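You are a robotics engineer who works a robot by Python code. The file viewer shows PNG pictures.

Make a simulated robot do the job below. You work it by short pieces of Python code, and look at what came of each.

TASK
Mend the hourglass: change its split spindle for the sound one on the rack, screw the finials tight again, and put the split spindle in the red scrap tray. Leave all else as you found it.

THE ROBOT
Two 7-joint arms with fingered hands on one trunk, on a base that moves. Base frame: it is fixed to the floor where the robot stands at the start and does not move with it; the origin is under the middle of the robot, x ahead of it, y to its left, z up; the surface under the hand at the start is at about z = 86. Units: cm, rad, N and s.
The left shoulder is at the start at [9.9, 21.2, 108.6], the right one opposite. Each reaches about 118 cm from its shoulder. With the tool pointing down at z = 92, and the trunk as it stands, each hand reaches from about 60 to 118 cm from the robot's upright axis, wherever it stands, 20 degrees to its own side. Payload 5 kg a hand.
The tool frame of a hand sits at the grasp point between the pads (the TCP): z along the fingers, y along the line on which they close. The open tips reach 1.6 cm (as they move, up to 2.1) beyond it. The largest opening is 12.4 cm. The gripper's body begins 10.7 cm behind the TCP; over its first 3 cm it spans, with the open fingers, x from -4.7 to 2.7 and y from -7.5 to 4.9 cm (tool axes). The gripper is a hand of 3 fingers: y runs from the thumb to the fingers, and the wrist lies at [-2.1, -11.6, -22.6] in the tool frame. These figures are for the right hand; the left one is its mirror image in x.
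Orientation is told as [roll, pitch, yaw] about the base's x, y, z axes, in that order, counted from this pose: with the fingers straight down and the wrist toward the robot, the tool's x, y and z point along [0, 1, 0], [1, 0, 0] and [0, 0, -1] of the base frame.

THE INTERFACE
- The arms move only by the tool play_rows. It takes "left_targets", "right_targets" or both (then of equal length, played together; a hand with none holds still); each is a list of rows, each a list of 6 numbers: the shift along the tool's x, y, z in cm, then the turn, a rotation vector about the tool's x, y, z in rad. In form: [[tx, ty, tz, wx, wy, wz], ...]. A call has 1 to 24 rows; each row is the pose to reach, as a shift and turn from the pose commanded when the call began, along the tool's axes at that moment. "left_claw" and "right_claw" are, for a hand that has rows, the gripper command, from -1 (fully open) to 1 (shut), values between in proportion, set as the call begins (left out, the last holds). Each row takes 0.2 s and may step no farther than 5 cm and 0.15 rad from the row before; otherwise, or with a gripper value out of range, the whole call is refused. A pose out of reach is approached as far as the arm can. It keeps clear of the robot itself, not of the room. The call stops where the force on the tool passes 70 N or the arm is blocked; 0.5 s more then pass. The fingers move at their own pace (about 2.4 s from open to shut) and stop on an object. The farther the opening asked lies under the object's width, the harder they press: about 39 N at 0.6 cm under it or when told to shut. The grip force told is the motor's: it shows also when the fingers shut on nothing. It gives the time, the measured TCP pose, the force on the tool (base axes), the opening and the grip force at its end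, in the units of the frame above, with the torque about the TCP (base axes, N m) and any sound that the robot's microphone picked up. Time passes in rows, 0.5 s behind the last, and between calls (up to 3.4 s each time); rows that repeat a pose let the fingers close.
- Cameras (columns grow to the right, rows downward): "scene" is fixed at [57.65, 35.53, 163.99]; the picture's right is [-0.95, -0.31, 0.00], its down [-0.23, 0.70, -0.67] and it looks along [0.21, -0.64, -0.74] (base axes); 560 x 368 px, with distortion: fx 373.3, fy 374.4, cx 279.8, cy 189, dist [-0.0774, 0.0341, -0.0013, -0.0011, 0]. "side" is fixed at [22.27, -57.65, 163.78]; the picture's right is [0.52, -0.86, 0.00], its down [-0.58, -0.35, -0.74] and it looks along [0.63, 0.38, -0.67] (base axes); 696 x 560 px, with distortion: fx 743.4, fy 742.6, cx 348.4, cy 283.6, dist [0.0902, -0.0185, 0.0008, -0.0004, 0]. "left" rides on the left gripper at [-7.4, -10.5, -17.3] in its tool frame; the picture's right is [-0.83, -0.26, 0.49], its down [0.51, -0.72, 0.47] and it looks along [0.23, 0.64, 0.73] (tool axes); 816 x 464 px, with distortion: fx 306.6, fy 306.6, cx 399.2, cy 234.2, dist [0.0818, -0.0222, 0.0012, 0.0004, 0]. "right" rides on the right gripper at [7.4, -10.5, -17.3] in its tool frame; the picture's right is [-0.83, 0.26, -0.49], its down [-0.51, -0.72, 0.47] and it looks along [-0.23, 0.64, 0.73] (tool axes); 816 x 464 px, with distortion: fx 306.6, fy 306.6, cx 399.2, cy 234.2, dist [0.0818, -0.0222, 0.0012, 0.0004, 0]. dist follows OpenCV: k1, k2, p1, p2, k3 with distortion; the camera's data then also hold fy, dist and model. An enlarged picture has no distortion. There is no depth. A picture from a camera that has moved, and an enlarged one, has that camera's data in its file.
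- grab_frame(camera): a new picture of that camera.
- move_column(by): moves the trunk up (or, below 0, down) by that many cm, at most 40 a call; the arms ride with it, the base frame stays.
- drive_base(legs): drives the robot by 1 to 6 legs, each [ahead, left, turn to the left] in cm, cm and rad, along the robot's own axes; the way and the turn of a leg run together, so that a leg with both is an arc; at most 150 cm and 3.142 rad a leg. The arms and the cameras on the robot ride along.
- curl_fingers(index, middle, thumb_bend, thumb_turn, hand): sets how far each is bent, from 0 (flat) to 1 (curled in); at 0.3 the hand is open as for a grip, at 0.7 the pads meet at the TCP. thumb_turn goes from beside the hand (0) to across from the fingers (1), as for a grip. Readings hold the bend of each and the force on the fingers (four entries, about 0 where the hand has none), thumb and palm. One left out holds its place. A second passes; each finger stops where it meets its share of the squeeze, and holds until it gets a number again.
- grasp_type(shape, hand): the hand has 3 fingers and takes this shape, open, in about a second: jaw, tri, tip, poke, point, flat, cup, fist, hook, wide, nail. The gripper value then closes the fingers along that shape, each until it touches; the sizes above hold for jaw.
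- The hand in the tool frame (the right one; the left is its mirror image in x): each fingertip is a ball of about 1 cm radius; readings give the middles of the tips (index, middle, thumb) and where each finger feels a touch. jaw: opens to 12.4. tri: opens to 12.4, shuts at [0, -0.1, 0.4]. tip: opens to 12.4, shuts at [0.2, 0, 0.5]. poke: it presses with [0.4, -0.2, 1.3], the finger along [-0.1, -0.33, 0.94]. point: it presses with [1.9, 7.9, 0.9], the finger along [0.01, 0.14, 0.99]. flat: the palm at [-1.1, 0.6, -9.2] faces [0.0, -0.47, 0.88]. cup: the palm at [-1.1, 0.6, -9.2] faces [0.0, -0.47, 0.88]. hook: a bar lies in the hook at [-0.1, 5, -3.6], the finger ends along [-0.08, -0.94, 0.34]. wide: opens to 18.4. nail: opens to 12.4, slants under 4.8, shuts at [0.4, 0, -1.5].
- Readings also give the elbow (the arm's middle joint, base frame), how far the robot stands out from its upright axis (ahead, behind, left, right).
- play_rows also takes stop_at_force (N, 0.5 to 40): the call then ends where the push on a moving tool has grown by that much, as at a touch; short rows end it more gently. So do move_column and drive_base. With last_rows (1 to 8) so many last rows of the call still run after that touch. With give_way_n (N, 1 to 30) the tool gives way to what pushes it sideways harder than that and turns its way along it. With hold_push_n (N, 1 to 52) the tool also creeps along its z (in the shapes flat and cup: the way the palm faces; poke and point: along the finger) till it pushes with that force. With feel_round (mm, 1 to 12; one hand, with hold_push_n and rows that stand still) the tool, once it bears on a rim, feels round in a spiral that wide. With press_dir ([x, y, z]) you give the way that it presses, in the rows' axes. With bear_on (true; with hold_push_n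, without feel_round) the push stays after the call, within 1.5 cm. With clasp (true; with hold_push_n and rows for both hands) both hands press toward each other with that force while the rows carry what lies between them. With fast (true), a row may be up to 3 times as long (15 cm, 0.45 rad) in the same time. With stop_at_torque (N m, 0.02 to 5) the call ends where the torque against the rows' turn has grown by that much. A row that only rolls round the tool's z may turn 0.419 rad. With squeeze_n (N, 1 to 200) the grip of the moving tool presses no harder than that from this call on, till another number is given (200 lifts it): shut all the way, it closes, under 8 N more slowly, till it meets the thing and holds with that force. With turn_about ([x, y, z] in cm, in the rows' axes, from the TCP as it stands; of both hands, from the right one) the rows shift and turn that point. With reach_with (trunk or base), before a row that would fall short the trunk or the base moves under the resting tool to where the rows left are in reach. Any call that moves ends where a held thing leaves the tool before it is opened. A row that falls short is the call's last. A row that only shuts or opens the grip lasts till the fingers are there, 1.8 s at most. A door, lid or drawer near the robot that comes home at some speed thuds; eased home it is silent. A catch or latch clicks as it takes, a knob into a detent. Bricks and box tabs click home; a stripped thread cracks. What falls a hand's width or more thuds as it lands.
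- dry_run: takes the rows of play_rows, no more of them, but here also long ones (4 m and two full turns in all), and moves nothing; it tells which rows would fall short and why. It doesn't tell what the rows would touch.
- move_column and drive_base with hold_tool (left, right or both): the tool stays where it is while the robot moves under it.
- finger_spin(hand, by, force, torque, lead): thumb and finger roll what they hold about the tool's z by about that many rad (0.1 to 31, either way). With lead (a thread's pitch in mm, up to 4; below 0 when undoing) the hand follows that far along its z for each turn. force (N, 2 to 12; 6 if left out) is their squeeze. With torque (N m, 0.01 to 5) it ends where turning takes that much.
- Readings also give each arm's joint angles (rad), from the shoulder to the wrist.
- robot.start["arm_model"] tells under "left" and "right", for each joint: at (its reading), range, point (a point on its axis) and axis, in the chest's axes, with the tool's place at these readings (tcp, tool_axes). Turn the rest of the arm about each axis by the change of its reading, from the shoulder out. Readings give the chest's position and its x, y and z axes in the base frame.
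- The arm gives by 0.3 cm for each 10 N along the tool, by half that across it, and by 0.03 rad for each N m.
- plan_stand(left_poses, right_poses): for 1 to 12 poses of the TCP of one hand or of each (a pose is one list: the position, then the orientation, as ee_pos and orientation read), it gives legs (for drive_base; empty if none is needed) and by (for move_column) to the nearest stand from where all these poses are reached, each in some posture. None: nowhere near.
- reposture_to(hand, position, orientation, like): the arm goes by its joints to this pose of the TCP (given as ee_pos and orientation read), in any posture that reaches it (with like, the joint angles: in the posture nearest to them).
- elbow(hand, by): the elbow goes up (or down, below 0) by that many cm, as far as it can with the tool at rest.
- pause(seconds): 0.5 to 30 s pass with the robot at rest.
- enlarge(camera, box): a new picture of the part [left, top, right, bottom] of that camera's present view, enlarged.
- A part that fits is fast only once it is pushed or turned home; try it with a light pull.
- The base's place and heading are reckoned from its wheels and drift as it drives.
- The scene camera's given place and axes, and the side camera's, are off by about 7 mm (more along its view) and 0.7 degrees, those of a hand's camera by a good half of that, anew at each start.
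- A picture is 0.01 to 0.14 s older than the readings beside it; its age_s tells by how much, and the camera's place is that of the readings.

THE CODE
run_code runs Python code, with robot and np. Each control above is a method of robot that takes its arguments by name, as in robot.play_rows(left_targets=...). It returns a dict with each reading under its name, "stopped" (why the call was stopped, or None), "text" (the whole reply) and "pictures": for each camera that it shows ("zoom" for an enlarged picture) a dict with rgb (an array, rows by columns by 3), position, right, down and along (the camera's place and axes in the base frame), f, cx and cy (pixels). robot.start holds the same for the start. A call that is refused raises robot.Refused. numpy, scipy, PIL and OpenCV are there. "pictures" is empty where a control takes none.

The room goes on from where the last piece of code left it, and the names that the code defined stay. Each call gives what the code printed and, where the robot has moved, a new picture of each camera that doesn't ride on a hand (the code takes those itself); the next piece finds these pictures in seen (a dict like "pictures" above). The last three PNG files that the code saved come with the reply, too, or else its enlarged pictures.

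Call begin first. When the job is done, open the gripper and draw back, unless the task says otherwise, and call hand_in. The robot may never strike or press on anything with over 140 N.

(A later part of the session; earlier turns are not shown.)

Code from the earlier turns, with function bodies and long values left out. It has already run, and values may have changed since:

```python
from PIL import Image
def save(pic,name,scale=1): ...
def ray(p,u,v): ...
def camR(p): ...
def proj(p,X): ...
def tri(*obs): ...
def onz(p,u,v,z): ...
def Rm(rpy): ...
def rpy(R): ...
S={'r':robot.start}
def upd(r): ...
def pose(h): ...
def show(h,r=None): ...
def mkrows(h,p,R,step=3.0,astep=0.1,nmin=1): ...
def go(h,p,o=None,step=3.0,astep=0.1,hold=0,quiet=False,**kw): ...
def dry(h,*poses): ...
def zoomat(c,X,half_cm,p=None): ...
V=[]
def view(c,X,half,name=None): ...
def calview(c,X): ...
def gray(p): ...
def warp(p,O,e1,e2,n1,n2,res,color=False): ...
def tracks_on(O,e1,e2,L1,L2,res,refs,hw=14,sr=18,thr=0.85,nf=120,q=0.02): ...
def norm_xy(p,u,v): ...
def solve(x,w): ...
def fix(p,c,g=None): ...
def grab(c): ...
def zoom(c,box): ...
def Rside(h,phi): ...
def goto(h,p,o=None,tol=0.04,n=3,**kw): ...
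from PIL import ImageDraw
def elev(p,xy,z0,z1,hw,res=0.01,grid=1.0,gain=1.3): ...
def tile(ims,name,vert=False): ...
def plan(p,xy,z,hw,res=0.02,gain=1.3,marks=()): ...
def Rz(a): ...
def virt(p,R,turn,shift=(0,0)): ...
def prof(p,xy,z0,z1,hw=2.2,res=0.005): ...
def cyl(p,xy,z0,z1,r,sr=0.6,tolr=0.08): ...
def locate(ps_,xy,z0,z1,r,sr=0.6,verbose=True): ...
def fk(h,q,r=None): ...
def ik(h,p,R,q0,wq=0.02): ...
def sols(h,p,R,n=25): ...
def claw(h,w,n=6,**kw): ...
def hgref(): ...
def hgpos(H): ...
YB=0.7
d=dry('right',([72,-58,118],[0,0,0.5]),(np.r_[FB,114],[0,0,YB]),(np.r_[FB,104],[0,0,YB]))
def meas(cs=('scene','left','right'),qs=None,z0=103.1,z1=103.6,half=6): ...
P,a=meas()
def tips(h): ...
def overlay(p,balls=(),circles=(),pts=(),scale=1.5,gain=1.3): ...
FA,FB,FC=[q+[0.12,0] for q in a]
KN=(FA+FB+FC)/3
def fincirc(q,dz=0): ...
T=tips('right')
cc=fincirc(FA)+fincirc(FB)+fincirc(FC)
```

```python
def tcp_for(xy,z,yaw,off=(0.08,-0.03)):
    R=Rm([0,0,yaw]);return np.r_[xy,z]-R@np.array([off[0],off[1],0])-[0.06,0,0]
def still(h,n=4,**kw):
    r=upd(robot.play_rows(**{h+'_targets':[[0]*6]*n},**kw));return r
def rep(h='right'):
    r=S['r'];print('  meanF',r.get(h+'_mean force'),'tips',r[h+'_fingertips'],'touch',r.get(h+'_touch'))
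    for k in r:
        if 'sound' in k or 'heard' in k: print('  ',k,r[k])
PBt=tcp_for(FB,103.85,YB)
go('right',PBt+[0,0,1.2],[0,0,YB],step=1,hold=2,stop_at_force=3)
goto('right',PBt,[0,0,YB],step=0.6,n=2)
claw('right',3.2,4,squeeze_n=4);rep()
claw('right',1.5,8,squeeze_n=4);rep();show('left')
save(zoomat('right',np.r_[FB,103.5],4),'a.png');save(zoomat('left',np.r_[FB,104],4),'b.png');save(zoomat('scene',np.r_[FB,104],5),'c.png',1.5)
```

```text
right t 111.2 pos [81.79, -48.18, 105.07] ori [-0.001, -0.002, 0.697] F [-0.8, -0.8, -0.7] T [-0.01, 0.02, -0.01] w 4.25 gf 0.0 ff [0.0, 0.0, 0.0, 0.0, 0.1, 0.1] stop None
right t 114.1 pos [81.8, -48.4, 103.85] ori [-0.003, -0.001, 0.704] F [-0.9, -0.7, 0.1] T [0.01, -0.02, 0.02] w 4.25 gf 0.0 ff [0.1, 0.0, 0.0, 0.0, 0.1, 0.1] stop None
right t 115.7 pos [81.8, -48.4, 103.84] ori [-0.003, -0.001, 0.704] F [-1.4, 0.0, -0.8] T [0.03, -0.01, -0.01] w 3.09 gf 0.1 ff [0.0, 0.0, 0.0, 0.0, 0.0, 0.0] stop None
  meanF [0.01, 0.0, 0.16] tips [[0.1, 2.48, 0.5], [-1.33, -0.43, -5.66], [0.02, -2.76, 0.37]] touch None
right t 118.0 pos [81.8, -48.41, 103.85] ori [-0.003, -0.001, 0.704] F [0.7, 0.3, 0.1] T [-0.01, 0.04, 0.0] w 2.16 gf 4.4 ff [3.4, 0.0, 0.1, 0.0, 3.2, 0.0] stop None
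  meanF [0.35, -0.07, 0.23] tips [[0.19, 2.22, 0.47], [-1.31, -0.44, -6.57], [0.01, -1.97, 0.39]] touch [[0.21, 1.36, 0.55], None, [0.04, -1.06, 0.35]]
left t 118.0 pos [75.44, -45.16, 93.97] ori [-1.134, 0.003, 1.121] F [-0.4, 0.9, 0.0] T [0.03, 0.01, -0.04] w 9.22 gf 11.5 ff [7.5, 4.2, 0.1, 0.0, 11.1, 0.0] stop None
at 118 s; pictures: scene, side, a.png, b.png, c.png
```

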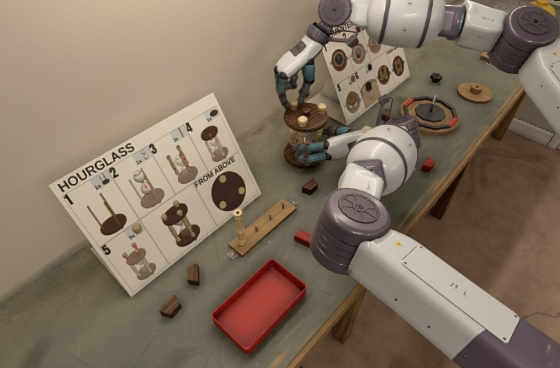

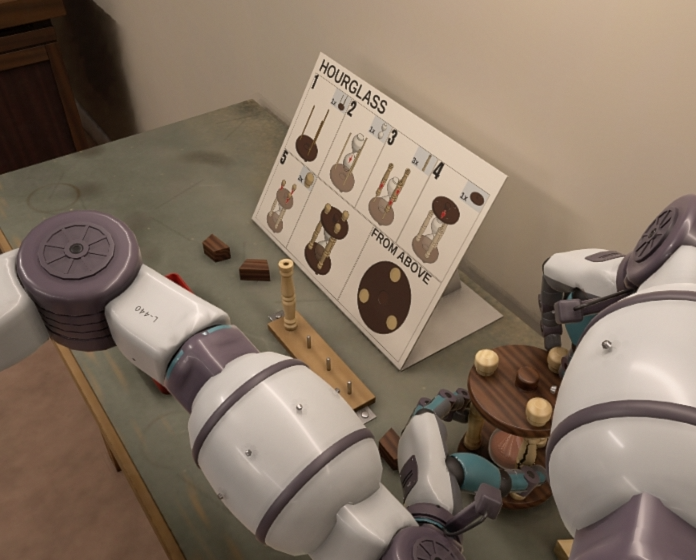

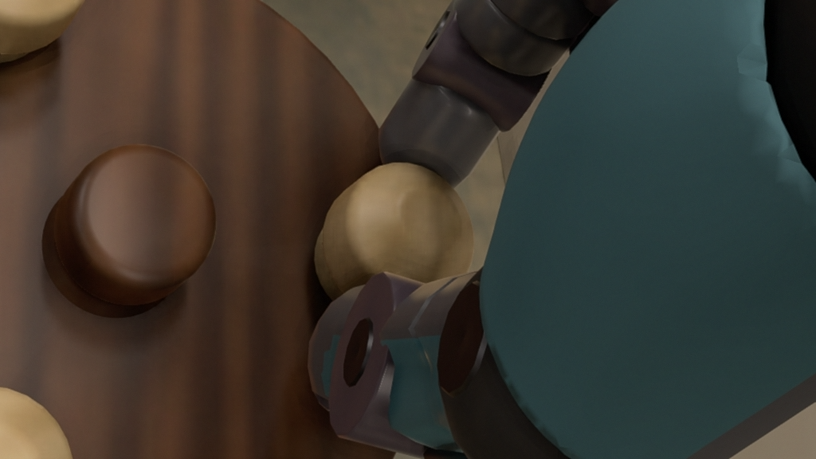

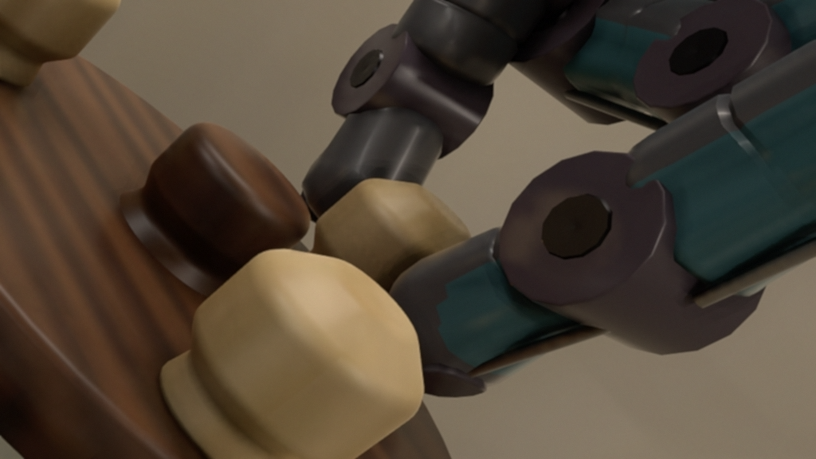

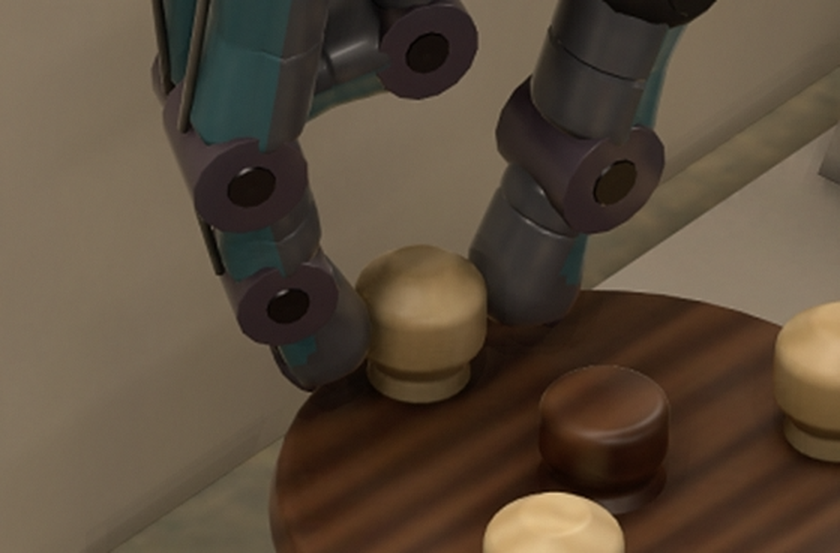

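```python
claw('right',1.5,5,squeeze_n=12);rep()
def tq(n=4,h='right'):
    a=[]
    for i in range(n):
        r=upd(robot.pause(seconds=0.5));a.append(np.r_[r[h+'_ft_torque'],r[h+'_wrist_force']])
    return np.mean(a,0)
print(tq())
zb0=zoomat('scene',np.r_[FB,103.5],2.5)
for i in range(8):
    r=upd(robot.play_rows(right_targets=[[0,0,0,0,0,-0.04]]*2,turn_about=[0.12,0.15,0]))
    print(r['right_orientation'][2],r['right_ft_torque'],r['left_ft_torque'],r['right_wrist_force'],r['right_touch'],r['stopped'],[l for l in r['text'].split('\n') if 'sound' in l or 'heard' in l])
zb1=zoomat('scene',np.r_[FB,103.5],2.5)
tile([overlay(zb0,scale=1.3),overlay(zb1,scale=1.3)],'a.png')
```

```text
right t 119.1 pos [81.82, -48.42, 103.83] ori [-0.003, -0.001, 0.704] F [-0.5, 0.1, 0.4] T [0.03, 0.04, 0.01] w 2.16 gf 11.9 ff [10.3, 0.0, 0.1, 0.0, 10.2, 0.1] stop None
  meanF [0.15, -0.18, 0.23] tips [[0.21, 2.1, 0.45], [-1.39, -0.32, -7.13], [0.03, -2.0, 0.31]] touch [[0.18, 1.38, 0.47], None, [0.1, -1.13, 0.34]]
[ 0.    0.   -0.01  0.4   0.33  0.35]
0.737 [-0.04, 0.0, -0.03] [0.04, -0.04, -0.03] [-0.2, 0.4, 0.6] [[0.2, 1.45, 0.54], None, [0.2, -1.04, 0.25]] None []
0.78 [0.01, -0.03, -0.04] [0.04, -0.01, -0.03] [0.8, 0.6, -0.8] [[0.06, 1.41, 0.46], None, [0.14, -1.18, 0.23]] None []
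0.822 [0.03, -0.04, -0.08] [-0.01, 0.04, -0.03] [0.4, 0.4, 0.5] [[0.08, 1.33, 0.54], None, [0.33, -1.12, 0.25]] None []
0.861 [0.02, -0.02, -0.1] [0.0, 0.02, -0.02] [0.9, -0.6, 0.8] [[0.16, 1.43, 0.57], None, [0.31, -1.03, 0.31]] None []
0.902 [-0.01, -0.06, -0.06] [0.0, -0.02, 0.04] [1.6, 0.1, 1.0] [[0.07, 1.4, 0.57], None, [0.18, -1.0, 0.3]] None []
0.943 [-0.01, 0.03, -0.05] [0.01, 0.02, 0.02] [1.5, -0.2, 0.3] [[0.11, 1.35, 0.5], None, [0.28, -1.01, 0.33]] None []
0.98 [0.01, -0.04, -0.03] [0.01, 0.02, 0.04] [-0.1, -1.2, 0.3] [[0.07, 1.41, 0.51], None, [0.26, -0.97, 0.29]] None []
1.023 [0.04, -0.01, -0.06] [0.01, 0.05, 0.05] [-0.1, 0.3, 0.7] [[0.15, 1.34, 0.54], None, [0.14, -1.08, 0.32]] None []
at 127 s; pictures: scene, side, a.png
```

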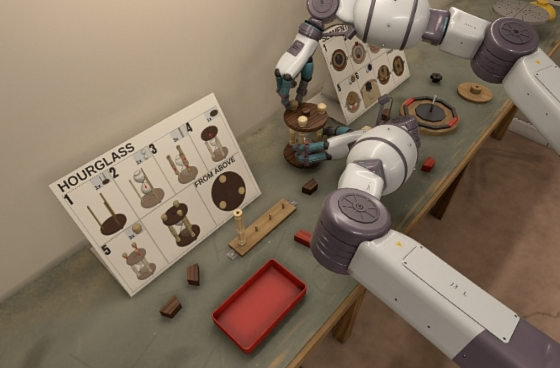

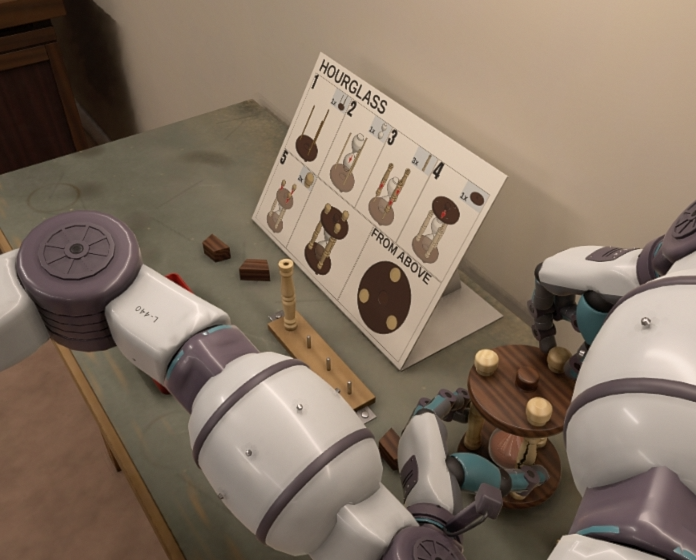

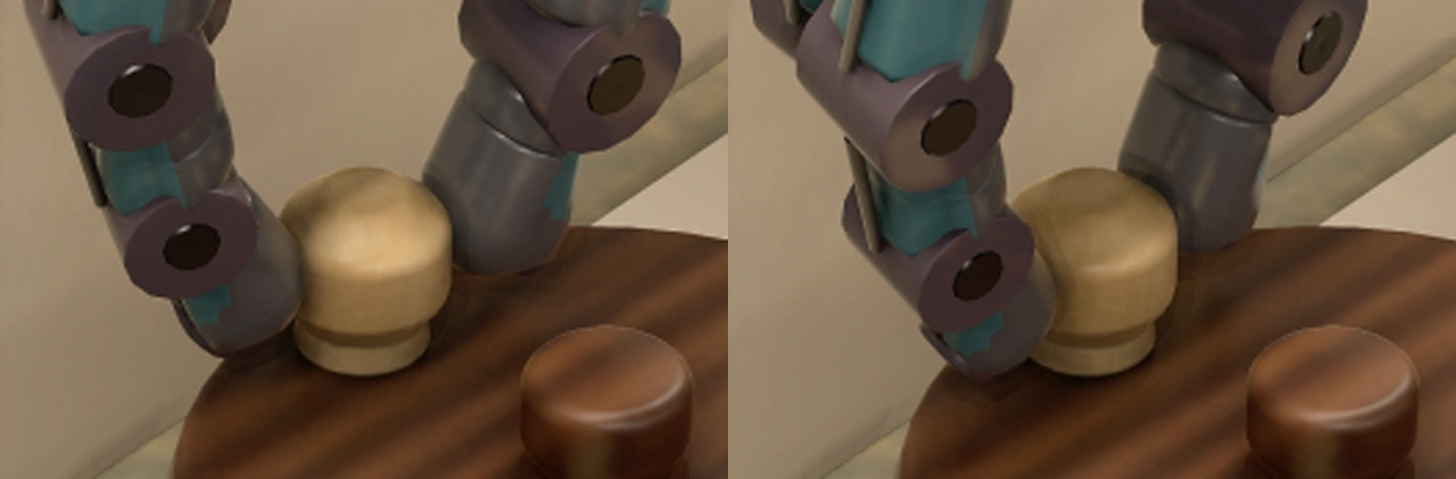

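```python
r=upd(robot.finger_spin(hand='right',by=-6.28,force=6,lead=-1.2));print(r['text'])
zb2=zoomat('scene',np.r_[FB,103.5],2.5)
tile([elev(zb1,FB,100.5,105.5,2),elev(zb2,FB,100.5,105.5,2)],'a.png')
save(zoomat('left',np.r_[FB,104],4),'b.png')
```

```text
clock: 155.7
left_ee_pos: [75.53, -45.01, 94.04]
left_orientation: [-1.135, 0.002, 1.124]
left_wrist_force: [1.9, 1.8, -0.7]
left_mean force: [0.67, 0.88, -0.4]
left_ft_torque: [0.04, -0.02, 0.09]
left_gripper_width: 8.55
left_finger_force: 0.0
left_shape: jaw
left_bend: [0.42, 0.42, 0.43, 0.99]
left_finger forces: [2.2, 4.6, 0.0, 0.0, 4.9, 0.0]
left_fingertips: [[-0.88, 5.33, 0.44], [1.68, 5.39, 0.55], [0.07, -5.6, 0.3]]
left_touch: [[-0.74, 4.89, -0.05], [1.47, 4.85, 0.56], [0.02, -4.78, -0.1]]
left_joint angles: [2.262, -0.084, -1.812, 1.461, -2.562, 1.937, 0.147]
left_elbow: [58.57, -3.97, 111.67]
right_ee_pos: [81.97, -48.39, 105.53]
right_orientation: [0.001, -0.017, -0.374]
right_wrist_force: [-0.3, 0.5, 2.6]
right_mean force: [-0.28, 0.37, 1.65]
right_ft_torque: [0.06, 0.02, 0.02]
right_gripper_width: 0.0
right_finger_force: 5.8
right_shape: tip
right_bend: [0.71, 1.0, 0.69, 1.0]
right_finger forces: [0.1, 0.0, 0.0, 0.0, 0.0, 0.0]
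right_fingertips: [[0.39, 0.4, 0.48], [-1.39, -0.32, -7.13], [-0.02, -1.16, 0.29]]
right_joint angles: [-0.208, 2.58, 0.768, 1.464, 1.717, -0.859, 0.887]
right_elbow: [27.38, -55.0, 135.42]
trunk travel left (down, up): [-28.2, 28.1]
robot x, y, heading: [0.03, -0.04, -0.304]
stands out: [97.9, 29.6, 28.3, 54.3]
chest position: [7.66, -2.43, 110.5]
chest axes: [[0.7748, -0.2394, -0.5851], [0.2951, 0.9555, -0.0002], [0.559, -0.1725, 0.811]]
fingers rolled: -1.745
strokes: 2
stopped: the grip shut on nothing
at 156 s; pictures: scene, side, a.png, b.png
```

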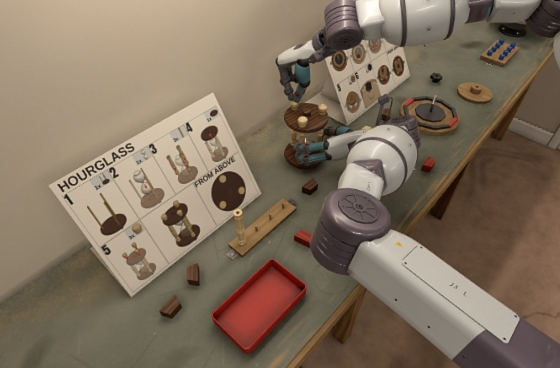

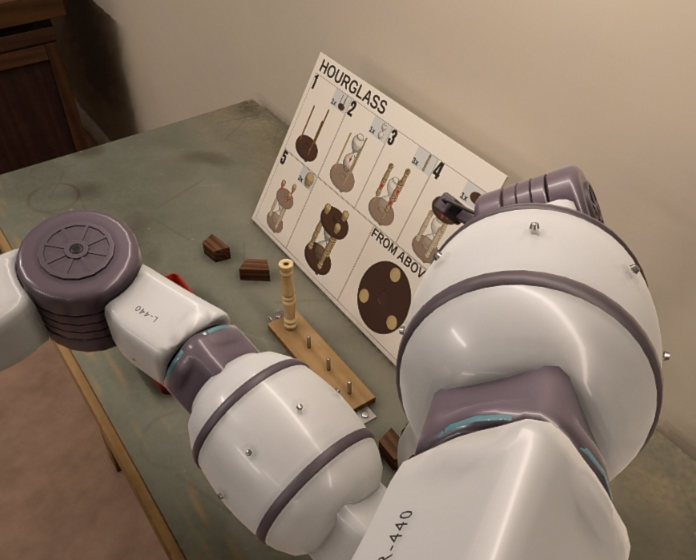

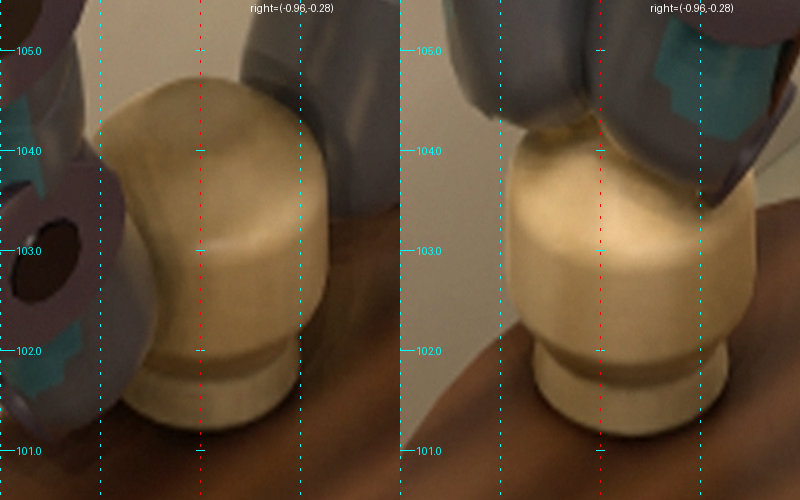

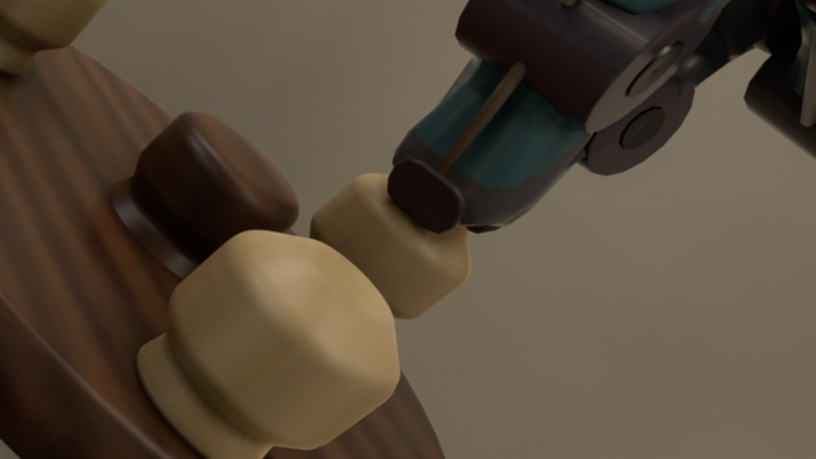

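```python
p0,_=pose('right')
go('right',p0+[0,0,4],step=1)
go('right',[80,-53,114],[0,0,0.7]);claw('right',4.2,8,squeeze_n=200)
show('left');rep('left')
P,a=meas()
save(zoomat('side',[76,-46,96],11),'a.png');save(zoomat('scene',[76,-46,95],12),'b.png',1.5);save(grab('left'),'c.png',1.3)
```

```text
right t 156.7 pos [82.13, -48.48, 106.3] ori [0.001, -0.017, -0.374] F [-0.3, 0.1, -1.0] T [0.02, -0.01, 0.01] w 0.0 gf 12.0 ff [0.1, 0.0, 0.1, 0.0, 0.0, 0.0] stop stopped in row 3 (right hand): the held thing left the tool; the commanded pose is now the measured one
right t 159.6 pos [79.84, -52.96, 113.86] ori [0.003, -0.001, 0.702] F [-0.5, -0.4, 0.0] T [-0.02, -0.05, -0.05] w 0.0 gf 12.3 ff [0.0, 0.0, 0.1, 0.0, 0.1, 0.0] stop None
right t 162.4 pos [80.08, -52.96, 113.88] ori [0.002, 0.0, 0.699] F [0.4, 0.1, 0.9] T [0.0, -0.02, 0.02] w 4.11 gf 0.0 ff [0.0, 0.0, 0.0, 0.0, 0.0, 0.0] stop None
left t 162.4 pos [75.43, -45.12, 93.99] ori [-1.135, 0.001, 1.122] F [0.2, -0.5, -1.1] T [0.03, 0.0, 0.0] w 8.41 gf 0.1 ff [5.0, 10.5, 0.0, 0.1, 15.3, 0.1] stop None
  meanF [-0.31, -0.14, -0.7] tips [[-0.91, 5.31, 0.51], [1.45, 5.2, 0.56], [-0.03, -5.41, 0.36]] touch [[-0.72, 4.94, -0.07], [1.55, 4.95, 0.48], [0.1, -4.79, -0.22]]
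[ 77.34 -41.63] off [ 0.17 -0.21 -0.15] r [1.24 1.24 1.25] q [7.8  2.55 5.11] res [-0.03  0.05 -0.06]
[ 81.46 -48.42] off [0.45 0.06 0.07] r [1.26 1.24 1.23] q [3.3  2.58 5.38] res [-0.03  0.08 -0.08]
[ 73.52 -48.56] off [ 0.45 -0.32 -0.45] r [1.21 1.29 1.25] q [4.16 7.28 4.72] res [-0.04  0.05 -0.05]
at 162 s; pictures: scene, side, a.png, b.png, c.png
```

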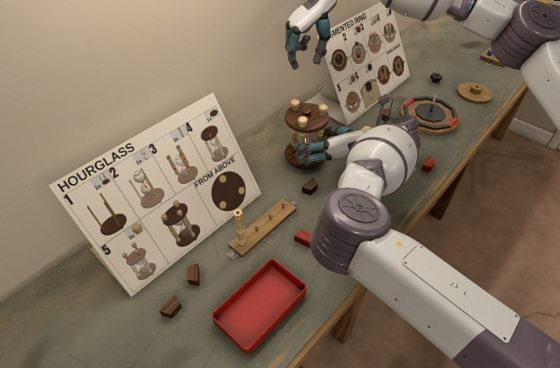

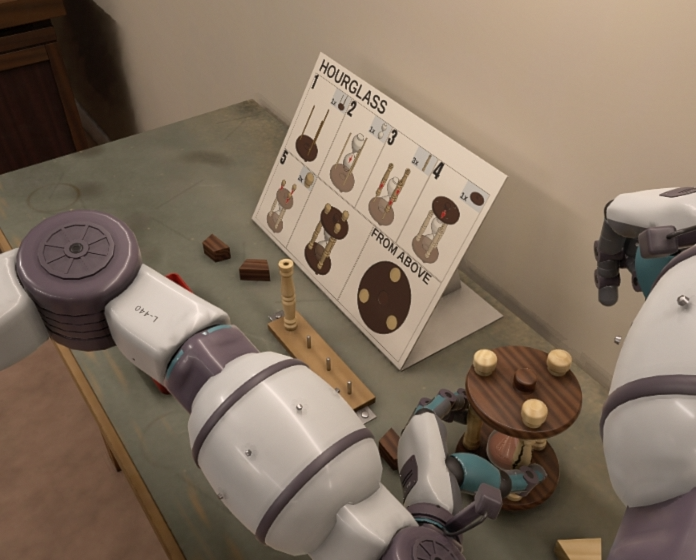

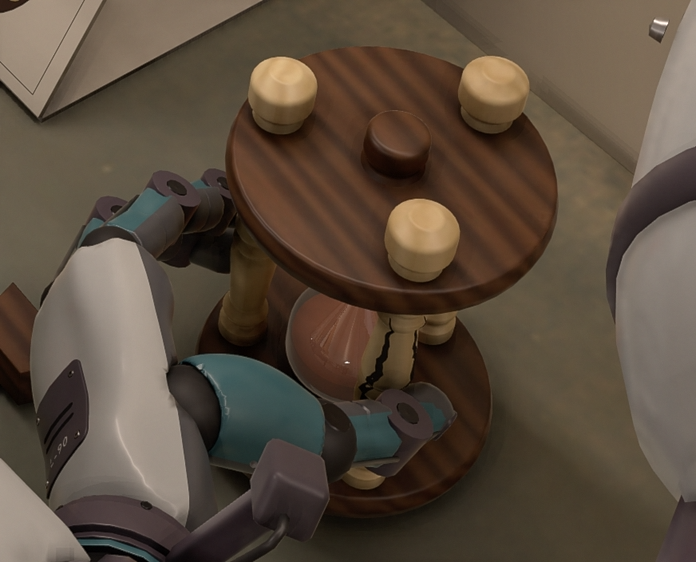

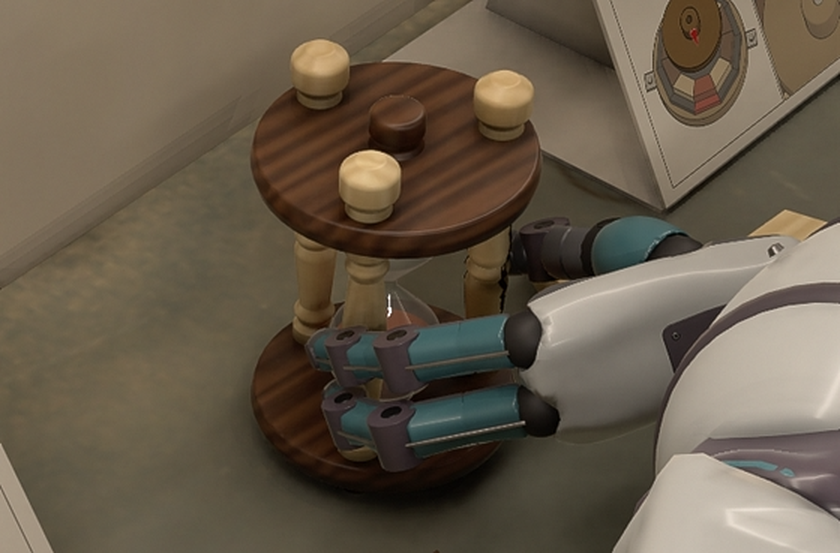

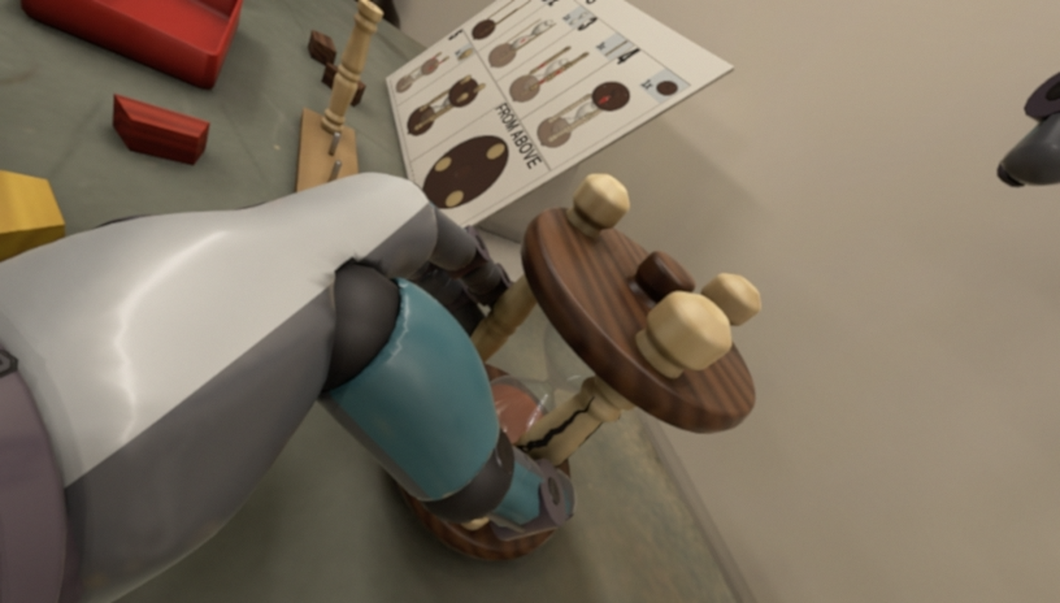

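```python
claw('left',11.0,8);rep('left')
# shift the fixed cameras by the wheel drift found against the right hand
DRIFT=np.array([0.17,0.05,0.0])
_fix=fix
def fix(p,c,g=None):
    if p.get('fixed'): return p
    q=_fix(p,c,g)
    if c in('side','scene'): q['position']=q['position']+DRIFT
    return q
FA,FB,FC=a;KN=(FA+FB+FC)/3
P,a=meas(('scene','side','left','right'))
FA,FB,FC=a;KN=(FA+FB+FC)/3
print(np.linalg.norm(FA-FB),np.linalg.norm(FB-FC),np.linalg.norm(FA-FC))
tile([tile([elev(p,q,101,105,2,0.015) for q in (FA,FB,FC)],None) for p in P],'a.png',True)
```

```text
left t 164.8 pos [75.42, -45.11, 94.02] ori [-1.137, 0.001, 1.122] F [-0.2, 0.3, -0.3] T [-0.01, 0.05, 0.01] w 11.11 gf 0.1 ff [0.0, 0.0, 0.0, 0.1, 0.1, 0.0] stop None
  meanF [-0.33, 0.03, -0.04] tips [[-0.78, 6.38, 0.51], [1.53, 6.54, 0.56], [0.03, -6.6, 0.39]] touch None
[ 77.56 -41.54] off [-0.24  0.03 -0.03  0.12] r [1.24 1.24 1.22 1.24] q [7.06 4.19 2.33 4.07] res [ 0.01 -0.05  0.04  0.01]
[ 81.78 -48.32] off [-0.32 -0.03 -0.15  0.08] r [1.26 1.21 1.21 1.24] q [3.26 4.24 2.67 3.89] res [-0.02 -0.02  0.06 -0.04]
[ 73.83 -48.55] off [-0.32  0.09 -0.03  0.18] r [1.19 1.24 1.23 1.24] q [2.77 6.21 6.25 4.6 ] res [ 0.01 -0.05  0.02  0.03]
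7.9829278654545615 7.95011413153563 7.933070638764069
at 165 s; pictures: scene, side, a.png
```

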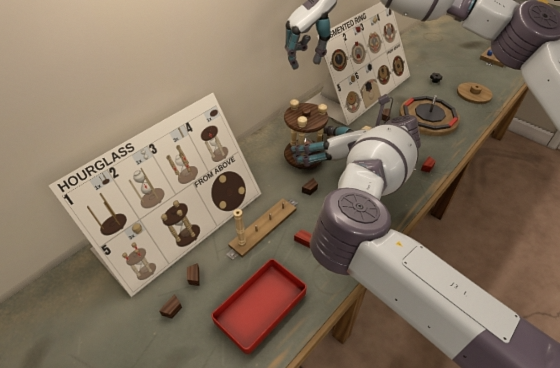

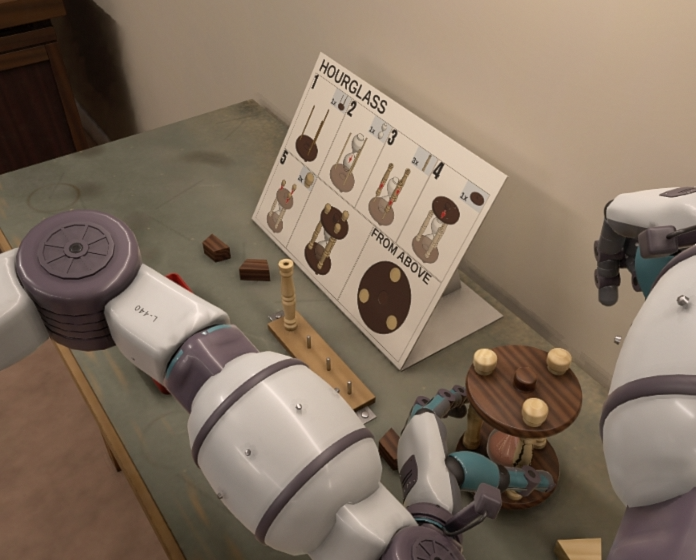

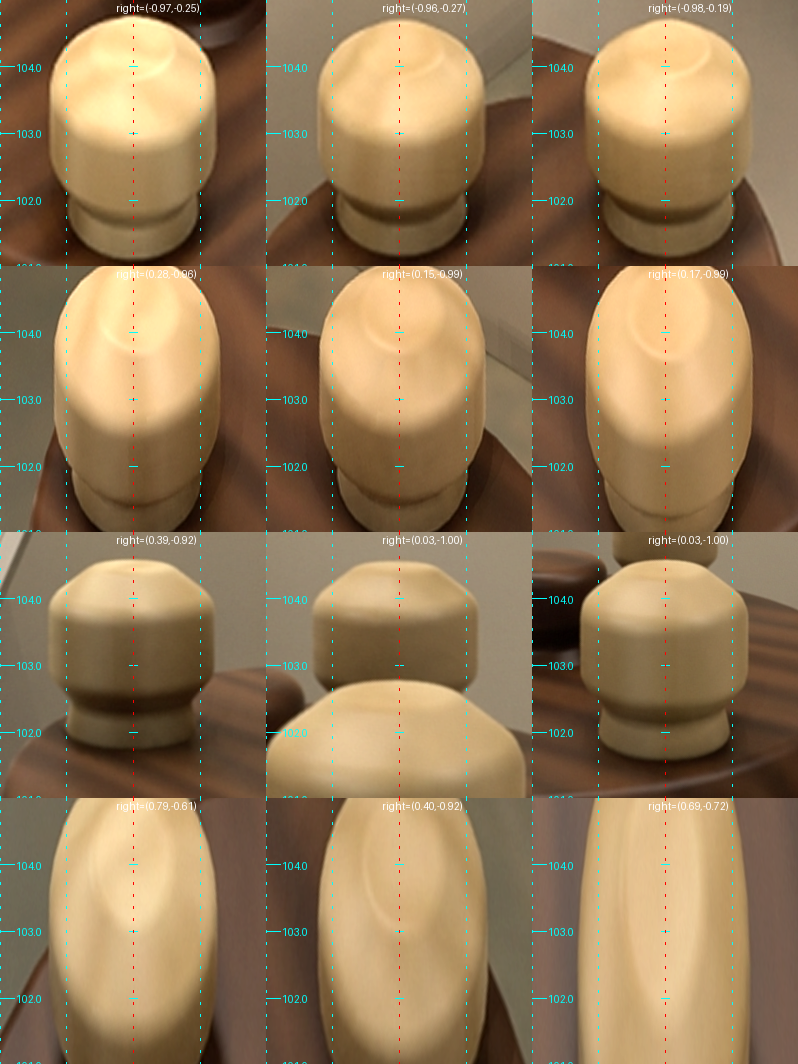

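```python
def lefthold_pose(back=0.68):
    hd=np.degrees(np.arctan2(*(FA-FC)[::-1]))-90
    RH=Rside(hd,25);fw=np.array([np.cos(np.radians(hd)),np.sin(np.radians(hd)),0])
    return np.r_[(FA+FC)/2,94.0]-back*fw+0.08*RH[:,1],RH
PH,RH=lefthold_pose()
goto('left',PH,RH,n=2,step=0.5)
claw('left',8.8,10,squeeze_n=5);rep('left')
claw('left',8.8,8,squeeze_n=9);rep('left')
upd(robot.pause(seconds=2));show('left');rep('left')
P,a=meas(('scene','side','left','right'))
FA,FB,FC=a;KN=(FA+FB+FC)/3
```

```text
left t 167.6 pos [75.26, -44.68, 93.97] ori [-1.136, 0.001, 1.083] F [1.0, 0.5, 0.1] T [0.01, 0.01, -0.03] w 11.11 gf 0.0 ff [0.1, 0.0, 0.1, 0.0, 0.1, 0.0] stop None
left t 174.6 pos [75.24, -44.72, 93.97] ori [-1.136, 0.003, 1.081] F [-0.8, -2.4, -0.6] T [0.0, 0.0, -0.05] w 9.39 gf 5.0 ff [2.8, 0.4, 0.0, 0.1, 4.9, 0.0] stop None
  meanF [-0.65, -1.3, 0.02] tips [[-0.79, 5.53, 0.5], [1.55, 5.66, 0.53], [0.02, -5.85, 0.37]] touch [[-0.76, 4.83, 0.15], [1.34, 4.78, 0.72], [-0.09, -4.85, 0.4]]
left t 176.3 pos [75.25, -44.7, 93.96] ori [-1.136, 0.003, 1.081] F [0.2, -1.1, -0.3] T [0.0, 0.01, -0.06] w 9.32 gf 9.5 ff [5.7, 1.8, 0.0, 0.1, 8.1, 0.0] stop None
  meanF [-0.84, -0.92, -0.15] tips [[-0.79, 5.53, 0.5], [1.55, 5.66, 0.53], [-0.07, -5.76, 0.48]] touch [[-0.72, 4.74, 0.16], [1.51, 4.76, 0.69], [-0.15, -4.9, 0.45]]
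left t 178.3 pos [75.25, -44.71, 93.96] ori [-1.136, 0.003, 1.081] F [-0.5, -0.4, -0.6] T [-0.02, 0.01, -0.06] w 9.32 gf 9.0 ff [5.7, 1.8, 0.0, 0.0, 8.0, 0.0] stop None
  meanF [-0.43, -0.88, -0.38] tips [[-0.79, 5.53, 0.5], [1.55, 5.66, 0.53], [-0.07, -5.76, 0.48]] touch [[-0.85, 4.84, 0.21], [1.49, 4.89, 0.76], [-0.07, -4.9, 0.4]]
[ 77.6 -41.4] off [-0.06  0.02 -0.31 -0.01] r [1.24 1.24 1.24 1.25] q [7.34 5.26 2.49 5.83] res [-0.02 -0.15  0.19 -0.05]
[ 81.77 -48.21] off [ 0.05  0.01 -0.35  0.02] r [1.18 1.25 1.23 1.26] q [3.06 4.9  2.49 4.85] res [-0.07 -0.12  0.24 -0.12]
[ 73.9  -48.41] off [-0.05  0.02 -0.3  -0.04] r [1.19 1.25 1.25 1.25] q [3.02 6.82 6.73 5.04] res [-0.04 -0.14  0.15 -0.01]
at 178 s; pictures: scene, side, 269_zoom.png, 271_zoom.png, 273_zoom.png
```

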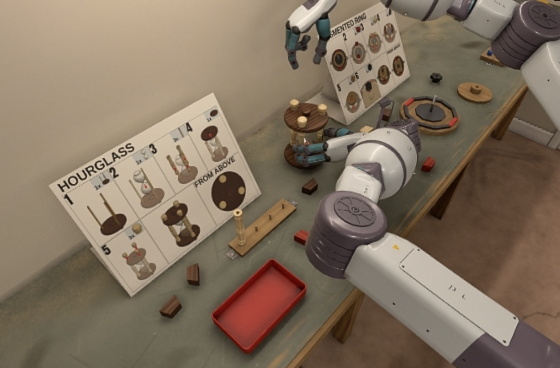

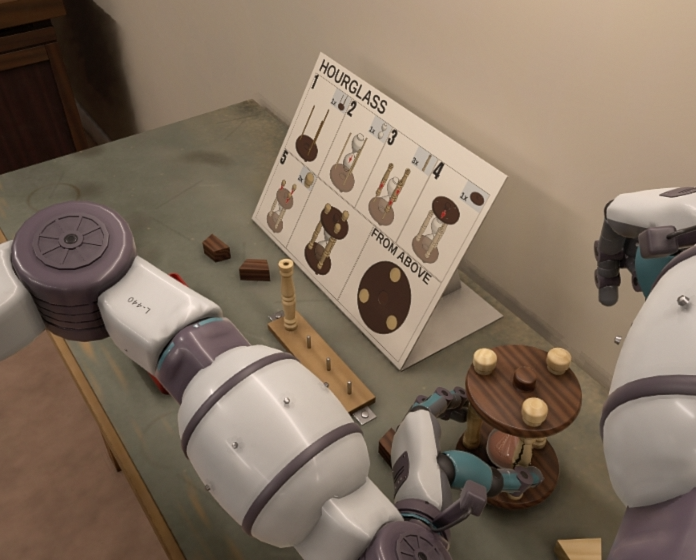

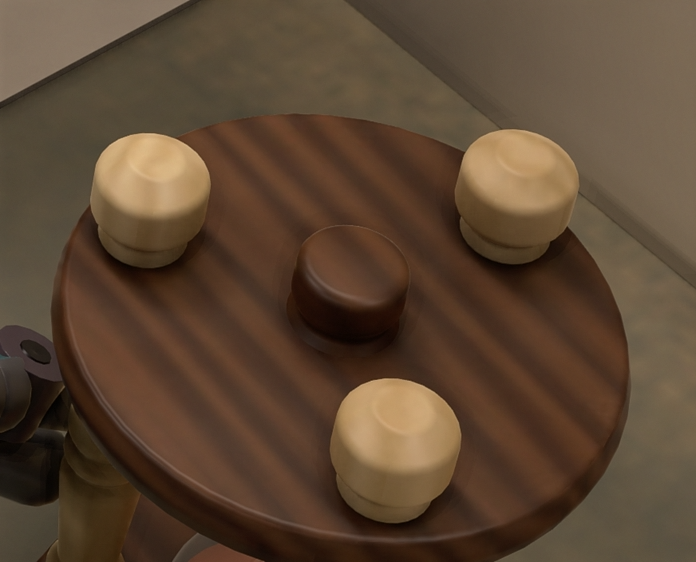

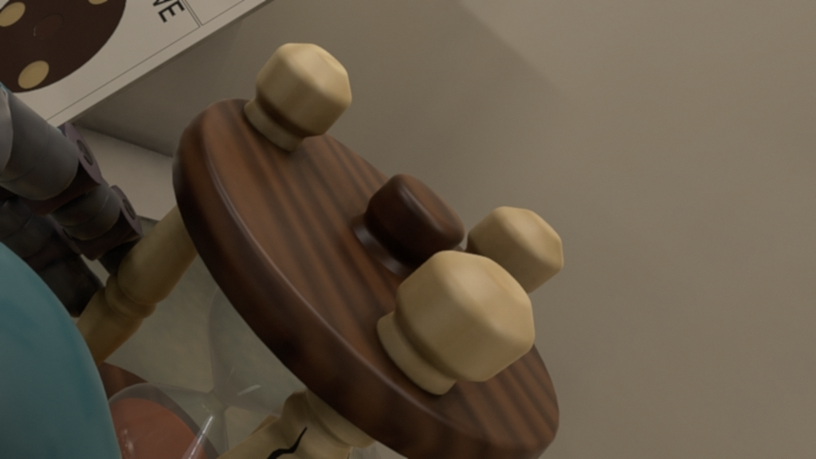

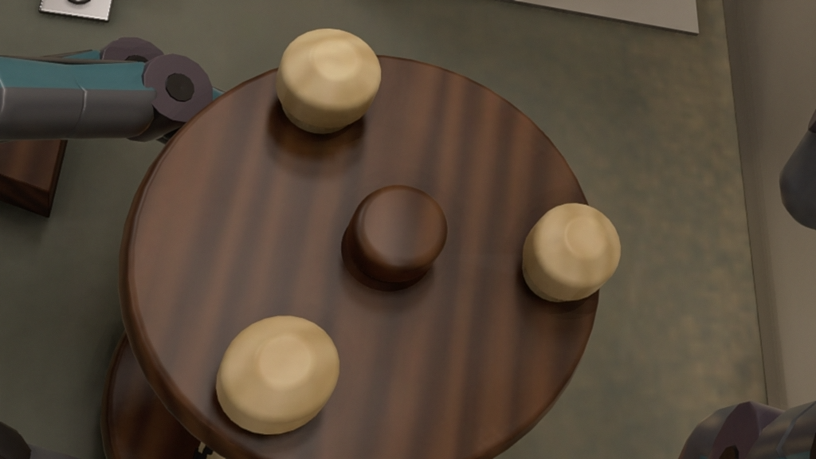

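```python
psd=grab('side');nn=np.array([0.91,-0.415,0])
for uv in [(255,103),(560,338),(690,448)]: X_=onz(psd,*uv,86);print('table back edge',X_,X_@nn)
psc=grab('scene');print('card2',tri((psc,317,35),(fix(V[9]['p'],'left'),504,61)))
def fixedmeas(qs=None,z0=103.1,z1=103.6,cs=('scene','side')):
    return meas(cs,qs,z0,z1)
P,a=fixedmeas();FA,FB,FC=a;KN=(FA+FB+FC)/3
def tcp_for(xy,z,yaw,off=(0.12,0.08)):
    R=Rm([0,0,yaw]);return np.r_[xy,z]-R@np.array([off[0],off[1],0])
YB=0.15
claw('right',3.6,4)
go('right',tcp_for(FB,108,YB),[0,0,YB])
goto('right',tcp_for(FB,105.8,YB),[0,0,YB],step=1,n=1)
r=go('right',tcp_for(FB,103.9,YB),[0,0,YB],step=0.5,hold=2,stop_at_force=3)
claw('right',1.5,8,squeeze_n=4);rep();show('left')
save(zoomat('scene',np.r_[FB,104],5),'a.png',1.5);save(zoomat('right',np.r_[FB,103.5],4),'b.png')
```

```text
table back edge [136.28  34.51  86.  ] 109.69153580399981
table back edge [102.72 -44.51  86.  ] 111.94411922439203
table back edge [ 92.78 -64.22  86.  ] 111.08168568834503
card2 (array([ 81.78, -72.18, 112.37]), [0.02, 0.02])
[ 77.61 -41.55] off [0.03 0.15] r [1.24 1.24] q [6.68 5.76] res [-0. -0.]
[ 81.8  -48.33] off [0.01 0.12] r [1.25 1.25] q [2.9  4.94] res [ 0. -0.]
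[ 73.87 -48.56] off [0.06 0.15] r [1.19 1.25] q [2.68 6.88] res [-0. -0.]
right t 179.5 pos [80.07, -52.97, 113.89] ori [0.002, 0.0, 0.699] F [0.9, 0.2, 0.7] T [0.03, 0.01, 0.02] w 3.19 gf 0.1 ff [0.0, 0.0, 0.0, 0.0, 0.0, 0.0] stop None
right t 181.4 pos [81.67, -48.34, 108.04] ori [0.0, -0.002, 0.148] F [0.0, 0.5, -0.3] T [-0.03, -0.02, 0.01] w 3.19 gf 0.0 ff [0.1, 0.1, 0.0, 0.0, 0.0, 0.0] stop None
right t 183.4 pos [81.73, -48.42, 105.83] ori [-0.001, 0.008, 0.151] F [0.2, 0.3, 0.0] T [0.0, 0.0, 0.0] w 3.19 gf 0.1 ff [0.0, 0.0, 0.0, 0.0, 0.1, 0.0] stop None
right t 184.8 pos [81.57, -48.45, 103.85] ori [-0.003, -0.002, 0.151] F [0.0, -0.5, -0.2] T [0.0, 0.02, 0.0] w 3.19 gf 0.0 ff [0.0, 0.0, 0.1, 0.0, 0.0, 0.1] stop None
right t 187.0 pos [81.58, -48.45, 103.85] ori [-0.003, -0.002, 0.151] F [0.4, 0.4, -0.4] T [0.04, -0.02, -0.04] w 1.81 gf 4.1 ff [4.7, 0.0, 0.0, 0.0, 4.0, 0.0] stop None
  meanF [0.31, 0.24, -0.01] tips [[0.23, 1.99, 0.56], [-1.34, -0.39, -6.64], [-0.05, -2.17, 0.32]] touch [[0.28, 1.28, 0.63], None, [0.19, -1.13, 0.43]]
left t 187.0 pos [75.24, -44.69, 93.97] ori [-1.136, 0.003, 1.081] F [-0.4, -0.6, 0.2] T [-0.03, 0.0, -0.02] w 9.34 gf 8.8 ff [5.3, 2.0, 0.0, 0.1, 8.0, 0.1] stop None
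at 187 s; pictures: scene, side, a.png, b.png
```

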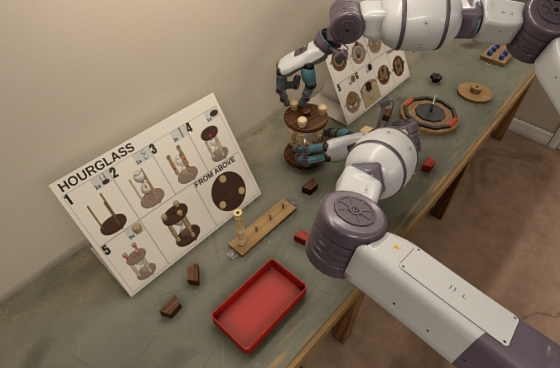

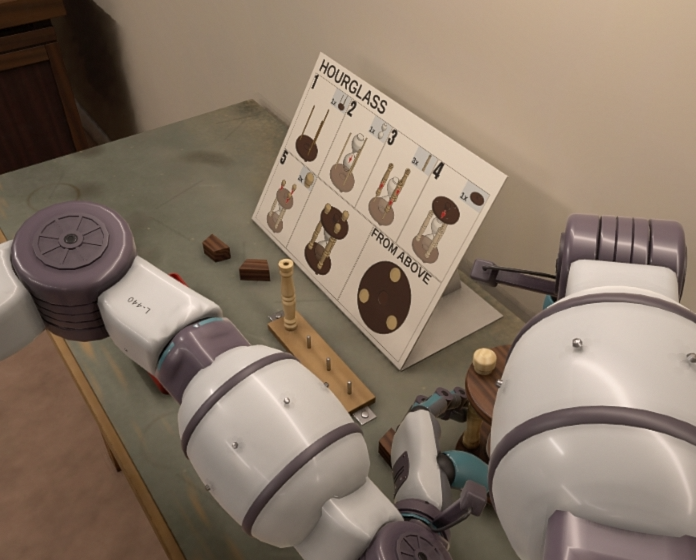

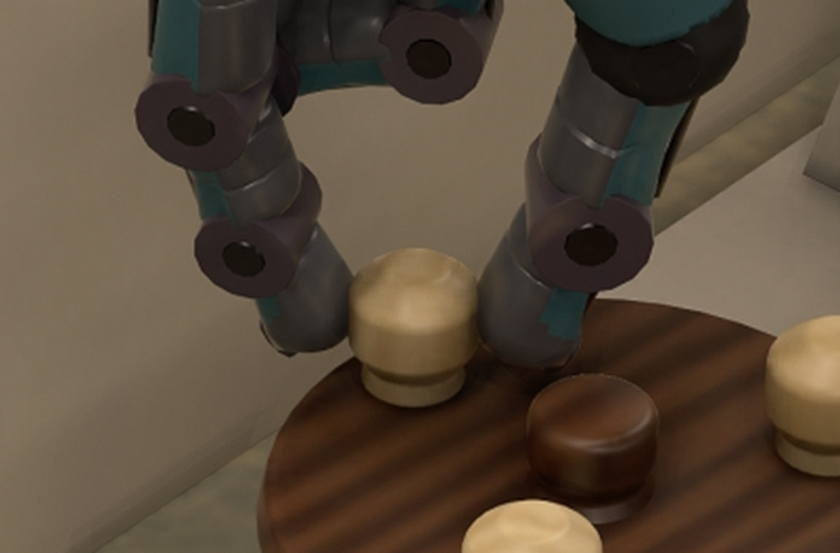

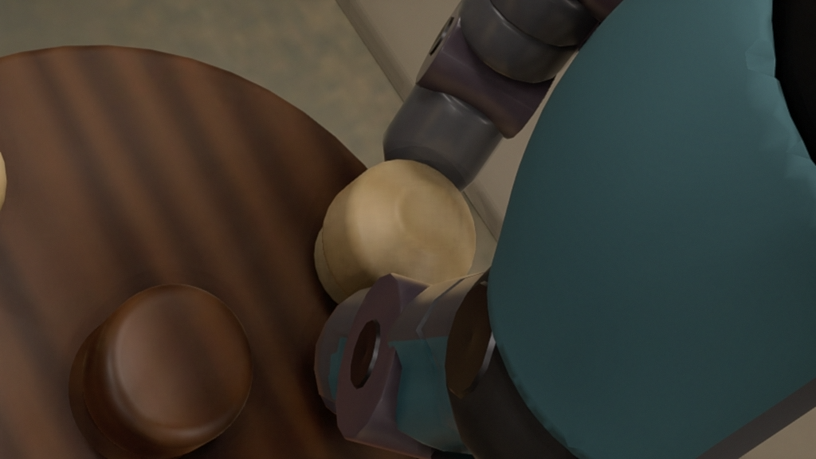

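```python
CEN=[0.17,0.1,0]
def snd(r): return [l for l in r['text'].split('\n') if any(w in l for w in('sound','heard','click','thud','crack'))]
def roll(a,dz=0,step=0.12,hold=3,**kw):
    n=max(1,int(np.ceil(abs(a)/step)))
    rows=[[0,0,dz*(i+1)/n,0,0,a*(i+1)/n] for i in range(n)];rows+=[rows[-1]]*hold
    return upd(robot.play_rows(right_targets=rows,turn_about=CEN,**kw))
def shift(h,d,n=1,hold=3,**kw):
    # d in base axes
    _,R=pose(h);t=R.T@np.array(d,float)
    rows=[[float(v) for v in t*(i+1)/n]+[0,0,0] for i in range(n)];rows+=[rows[-1]]*hold
    return upd(robot.play_rows(**{h+'_targets':rows},**kw))
def setw(w,n=4,h='right',**kw): return still(h,n,**{h+'_claw':float(1-w/6.2)},**kw)
def line(tag,r):
    t=r.get('right_touch');m=None
    if t and t[0] and t[2]: m=(np.array(t[0])+t[2])/2
    print(tag,'p',r['right_ee_pos'],'yaw',r['right_orientation'][2],'mF',r.get('right_mean force'),'Tz',r['right_ft_torque'][2],'w',r['right_gripper_width'],'ff',r['right_finger forces'][0],r['right_finger forces'][4],'mid',m,'Lw',r['left_gripper_width'],r['stopped'] or '',snd(r) or '')
line('grip',setw(1.2,4,squeeze_n=7))
line('turn',roll(-1.2,-0.02,hold=5))
line('pull',shift('right',[0,0,0.15],hold=6))
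save(zoomat('scene',np.r_[FB,104],5),'a.png',1.5)
line('down',shift('right',[0,0,-0.15],hold=4))
line('open',setw(3.6,5))
print(S['r']['right_joint angles'],S['r']['right_fingertips'])
```

```text
grip p [81.59, -48.45, 103.87] yaw 0.151 mF [0.82, 0.01, 0.29] Tz -0.01 w 1.6 ff 7.5 6.5 mid [ 0.24 -0.01  0.54] Lw 9.34  
turn p [81.92, -48.48, 103.71] yaw 1.134 mF None Tz -0.01 w 1.48 ff 6.2 5.8 mid [0.32 0.1  0.46] Lw 9.02  
pull p [81.97, -48.56, 103.94] yaw 1.134 mF [-0.56, 0.15, -2.53] Tz 0.02 w 1.4 ff 5.9 5.9 mid [0.28 0.16 0.52] Lw 8.68  
down p [81.99, -48.59, 103.9] yaw 1.134 mF [0.19, -0.27, -0.85] Tz -0.02 w 1.41 ff 6.4 6.2 mid [0.31 0.1  0.43] Lw 8.78  
open p [81.96, -48.57, 103.94] yaw 1.134 mF [-0.02, 0.06, -0.15] Tz 0.01 w 3.33 ff 0.1 0.0 mid None Lw 8.95  
[-0.73, 2.559, 1.555, 0.904, 2.22, -1.45, -1.086] [[0.01, 2.86, 0.59], [-1.21, -0.33, -5.68], [0.02, -2.92, 0.4]]
at 196 s; pictures: scene, side, a.png
```

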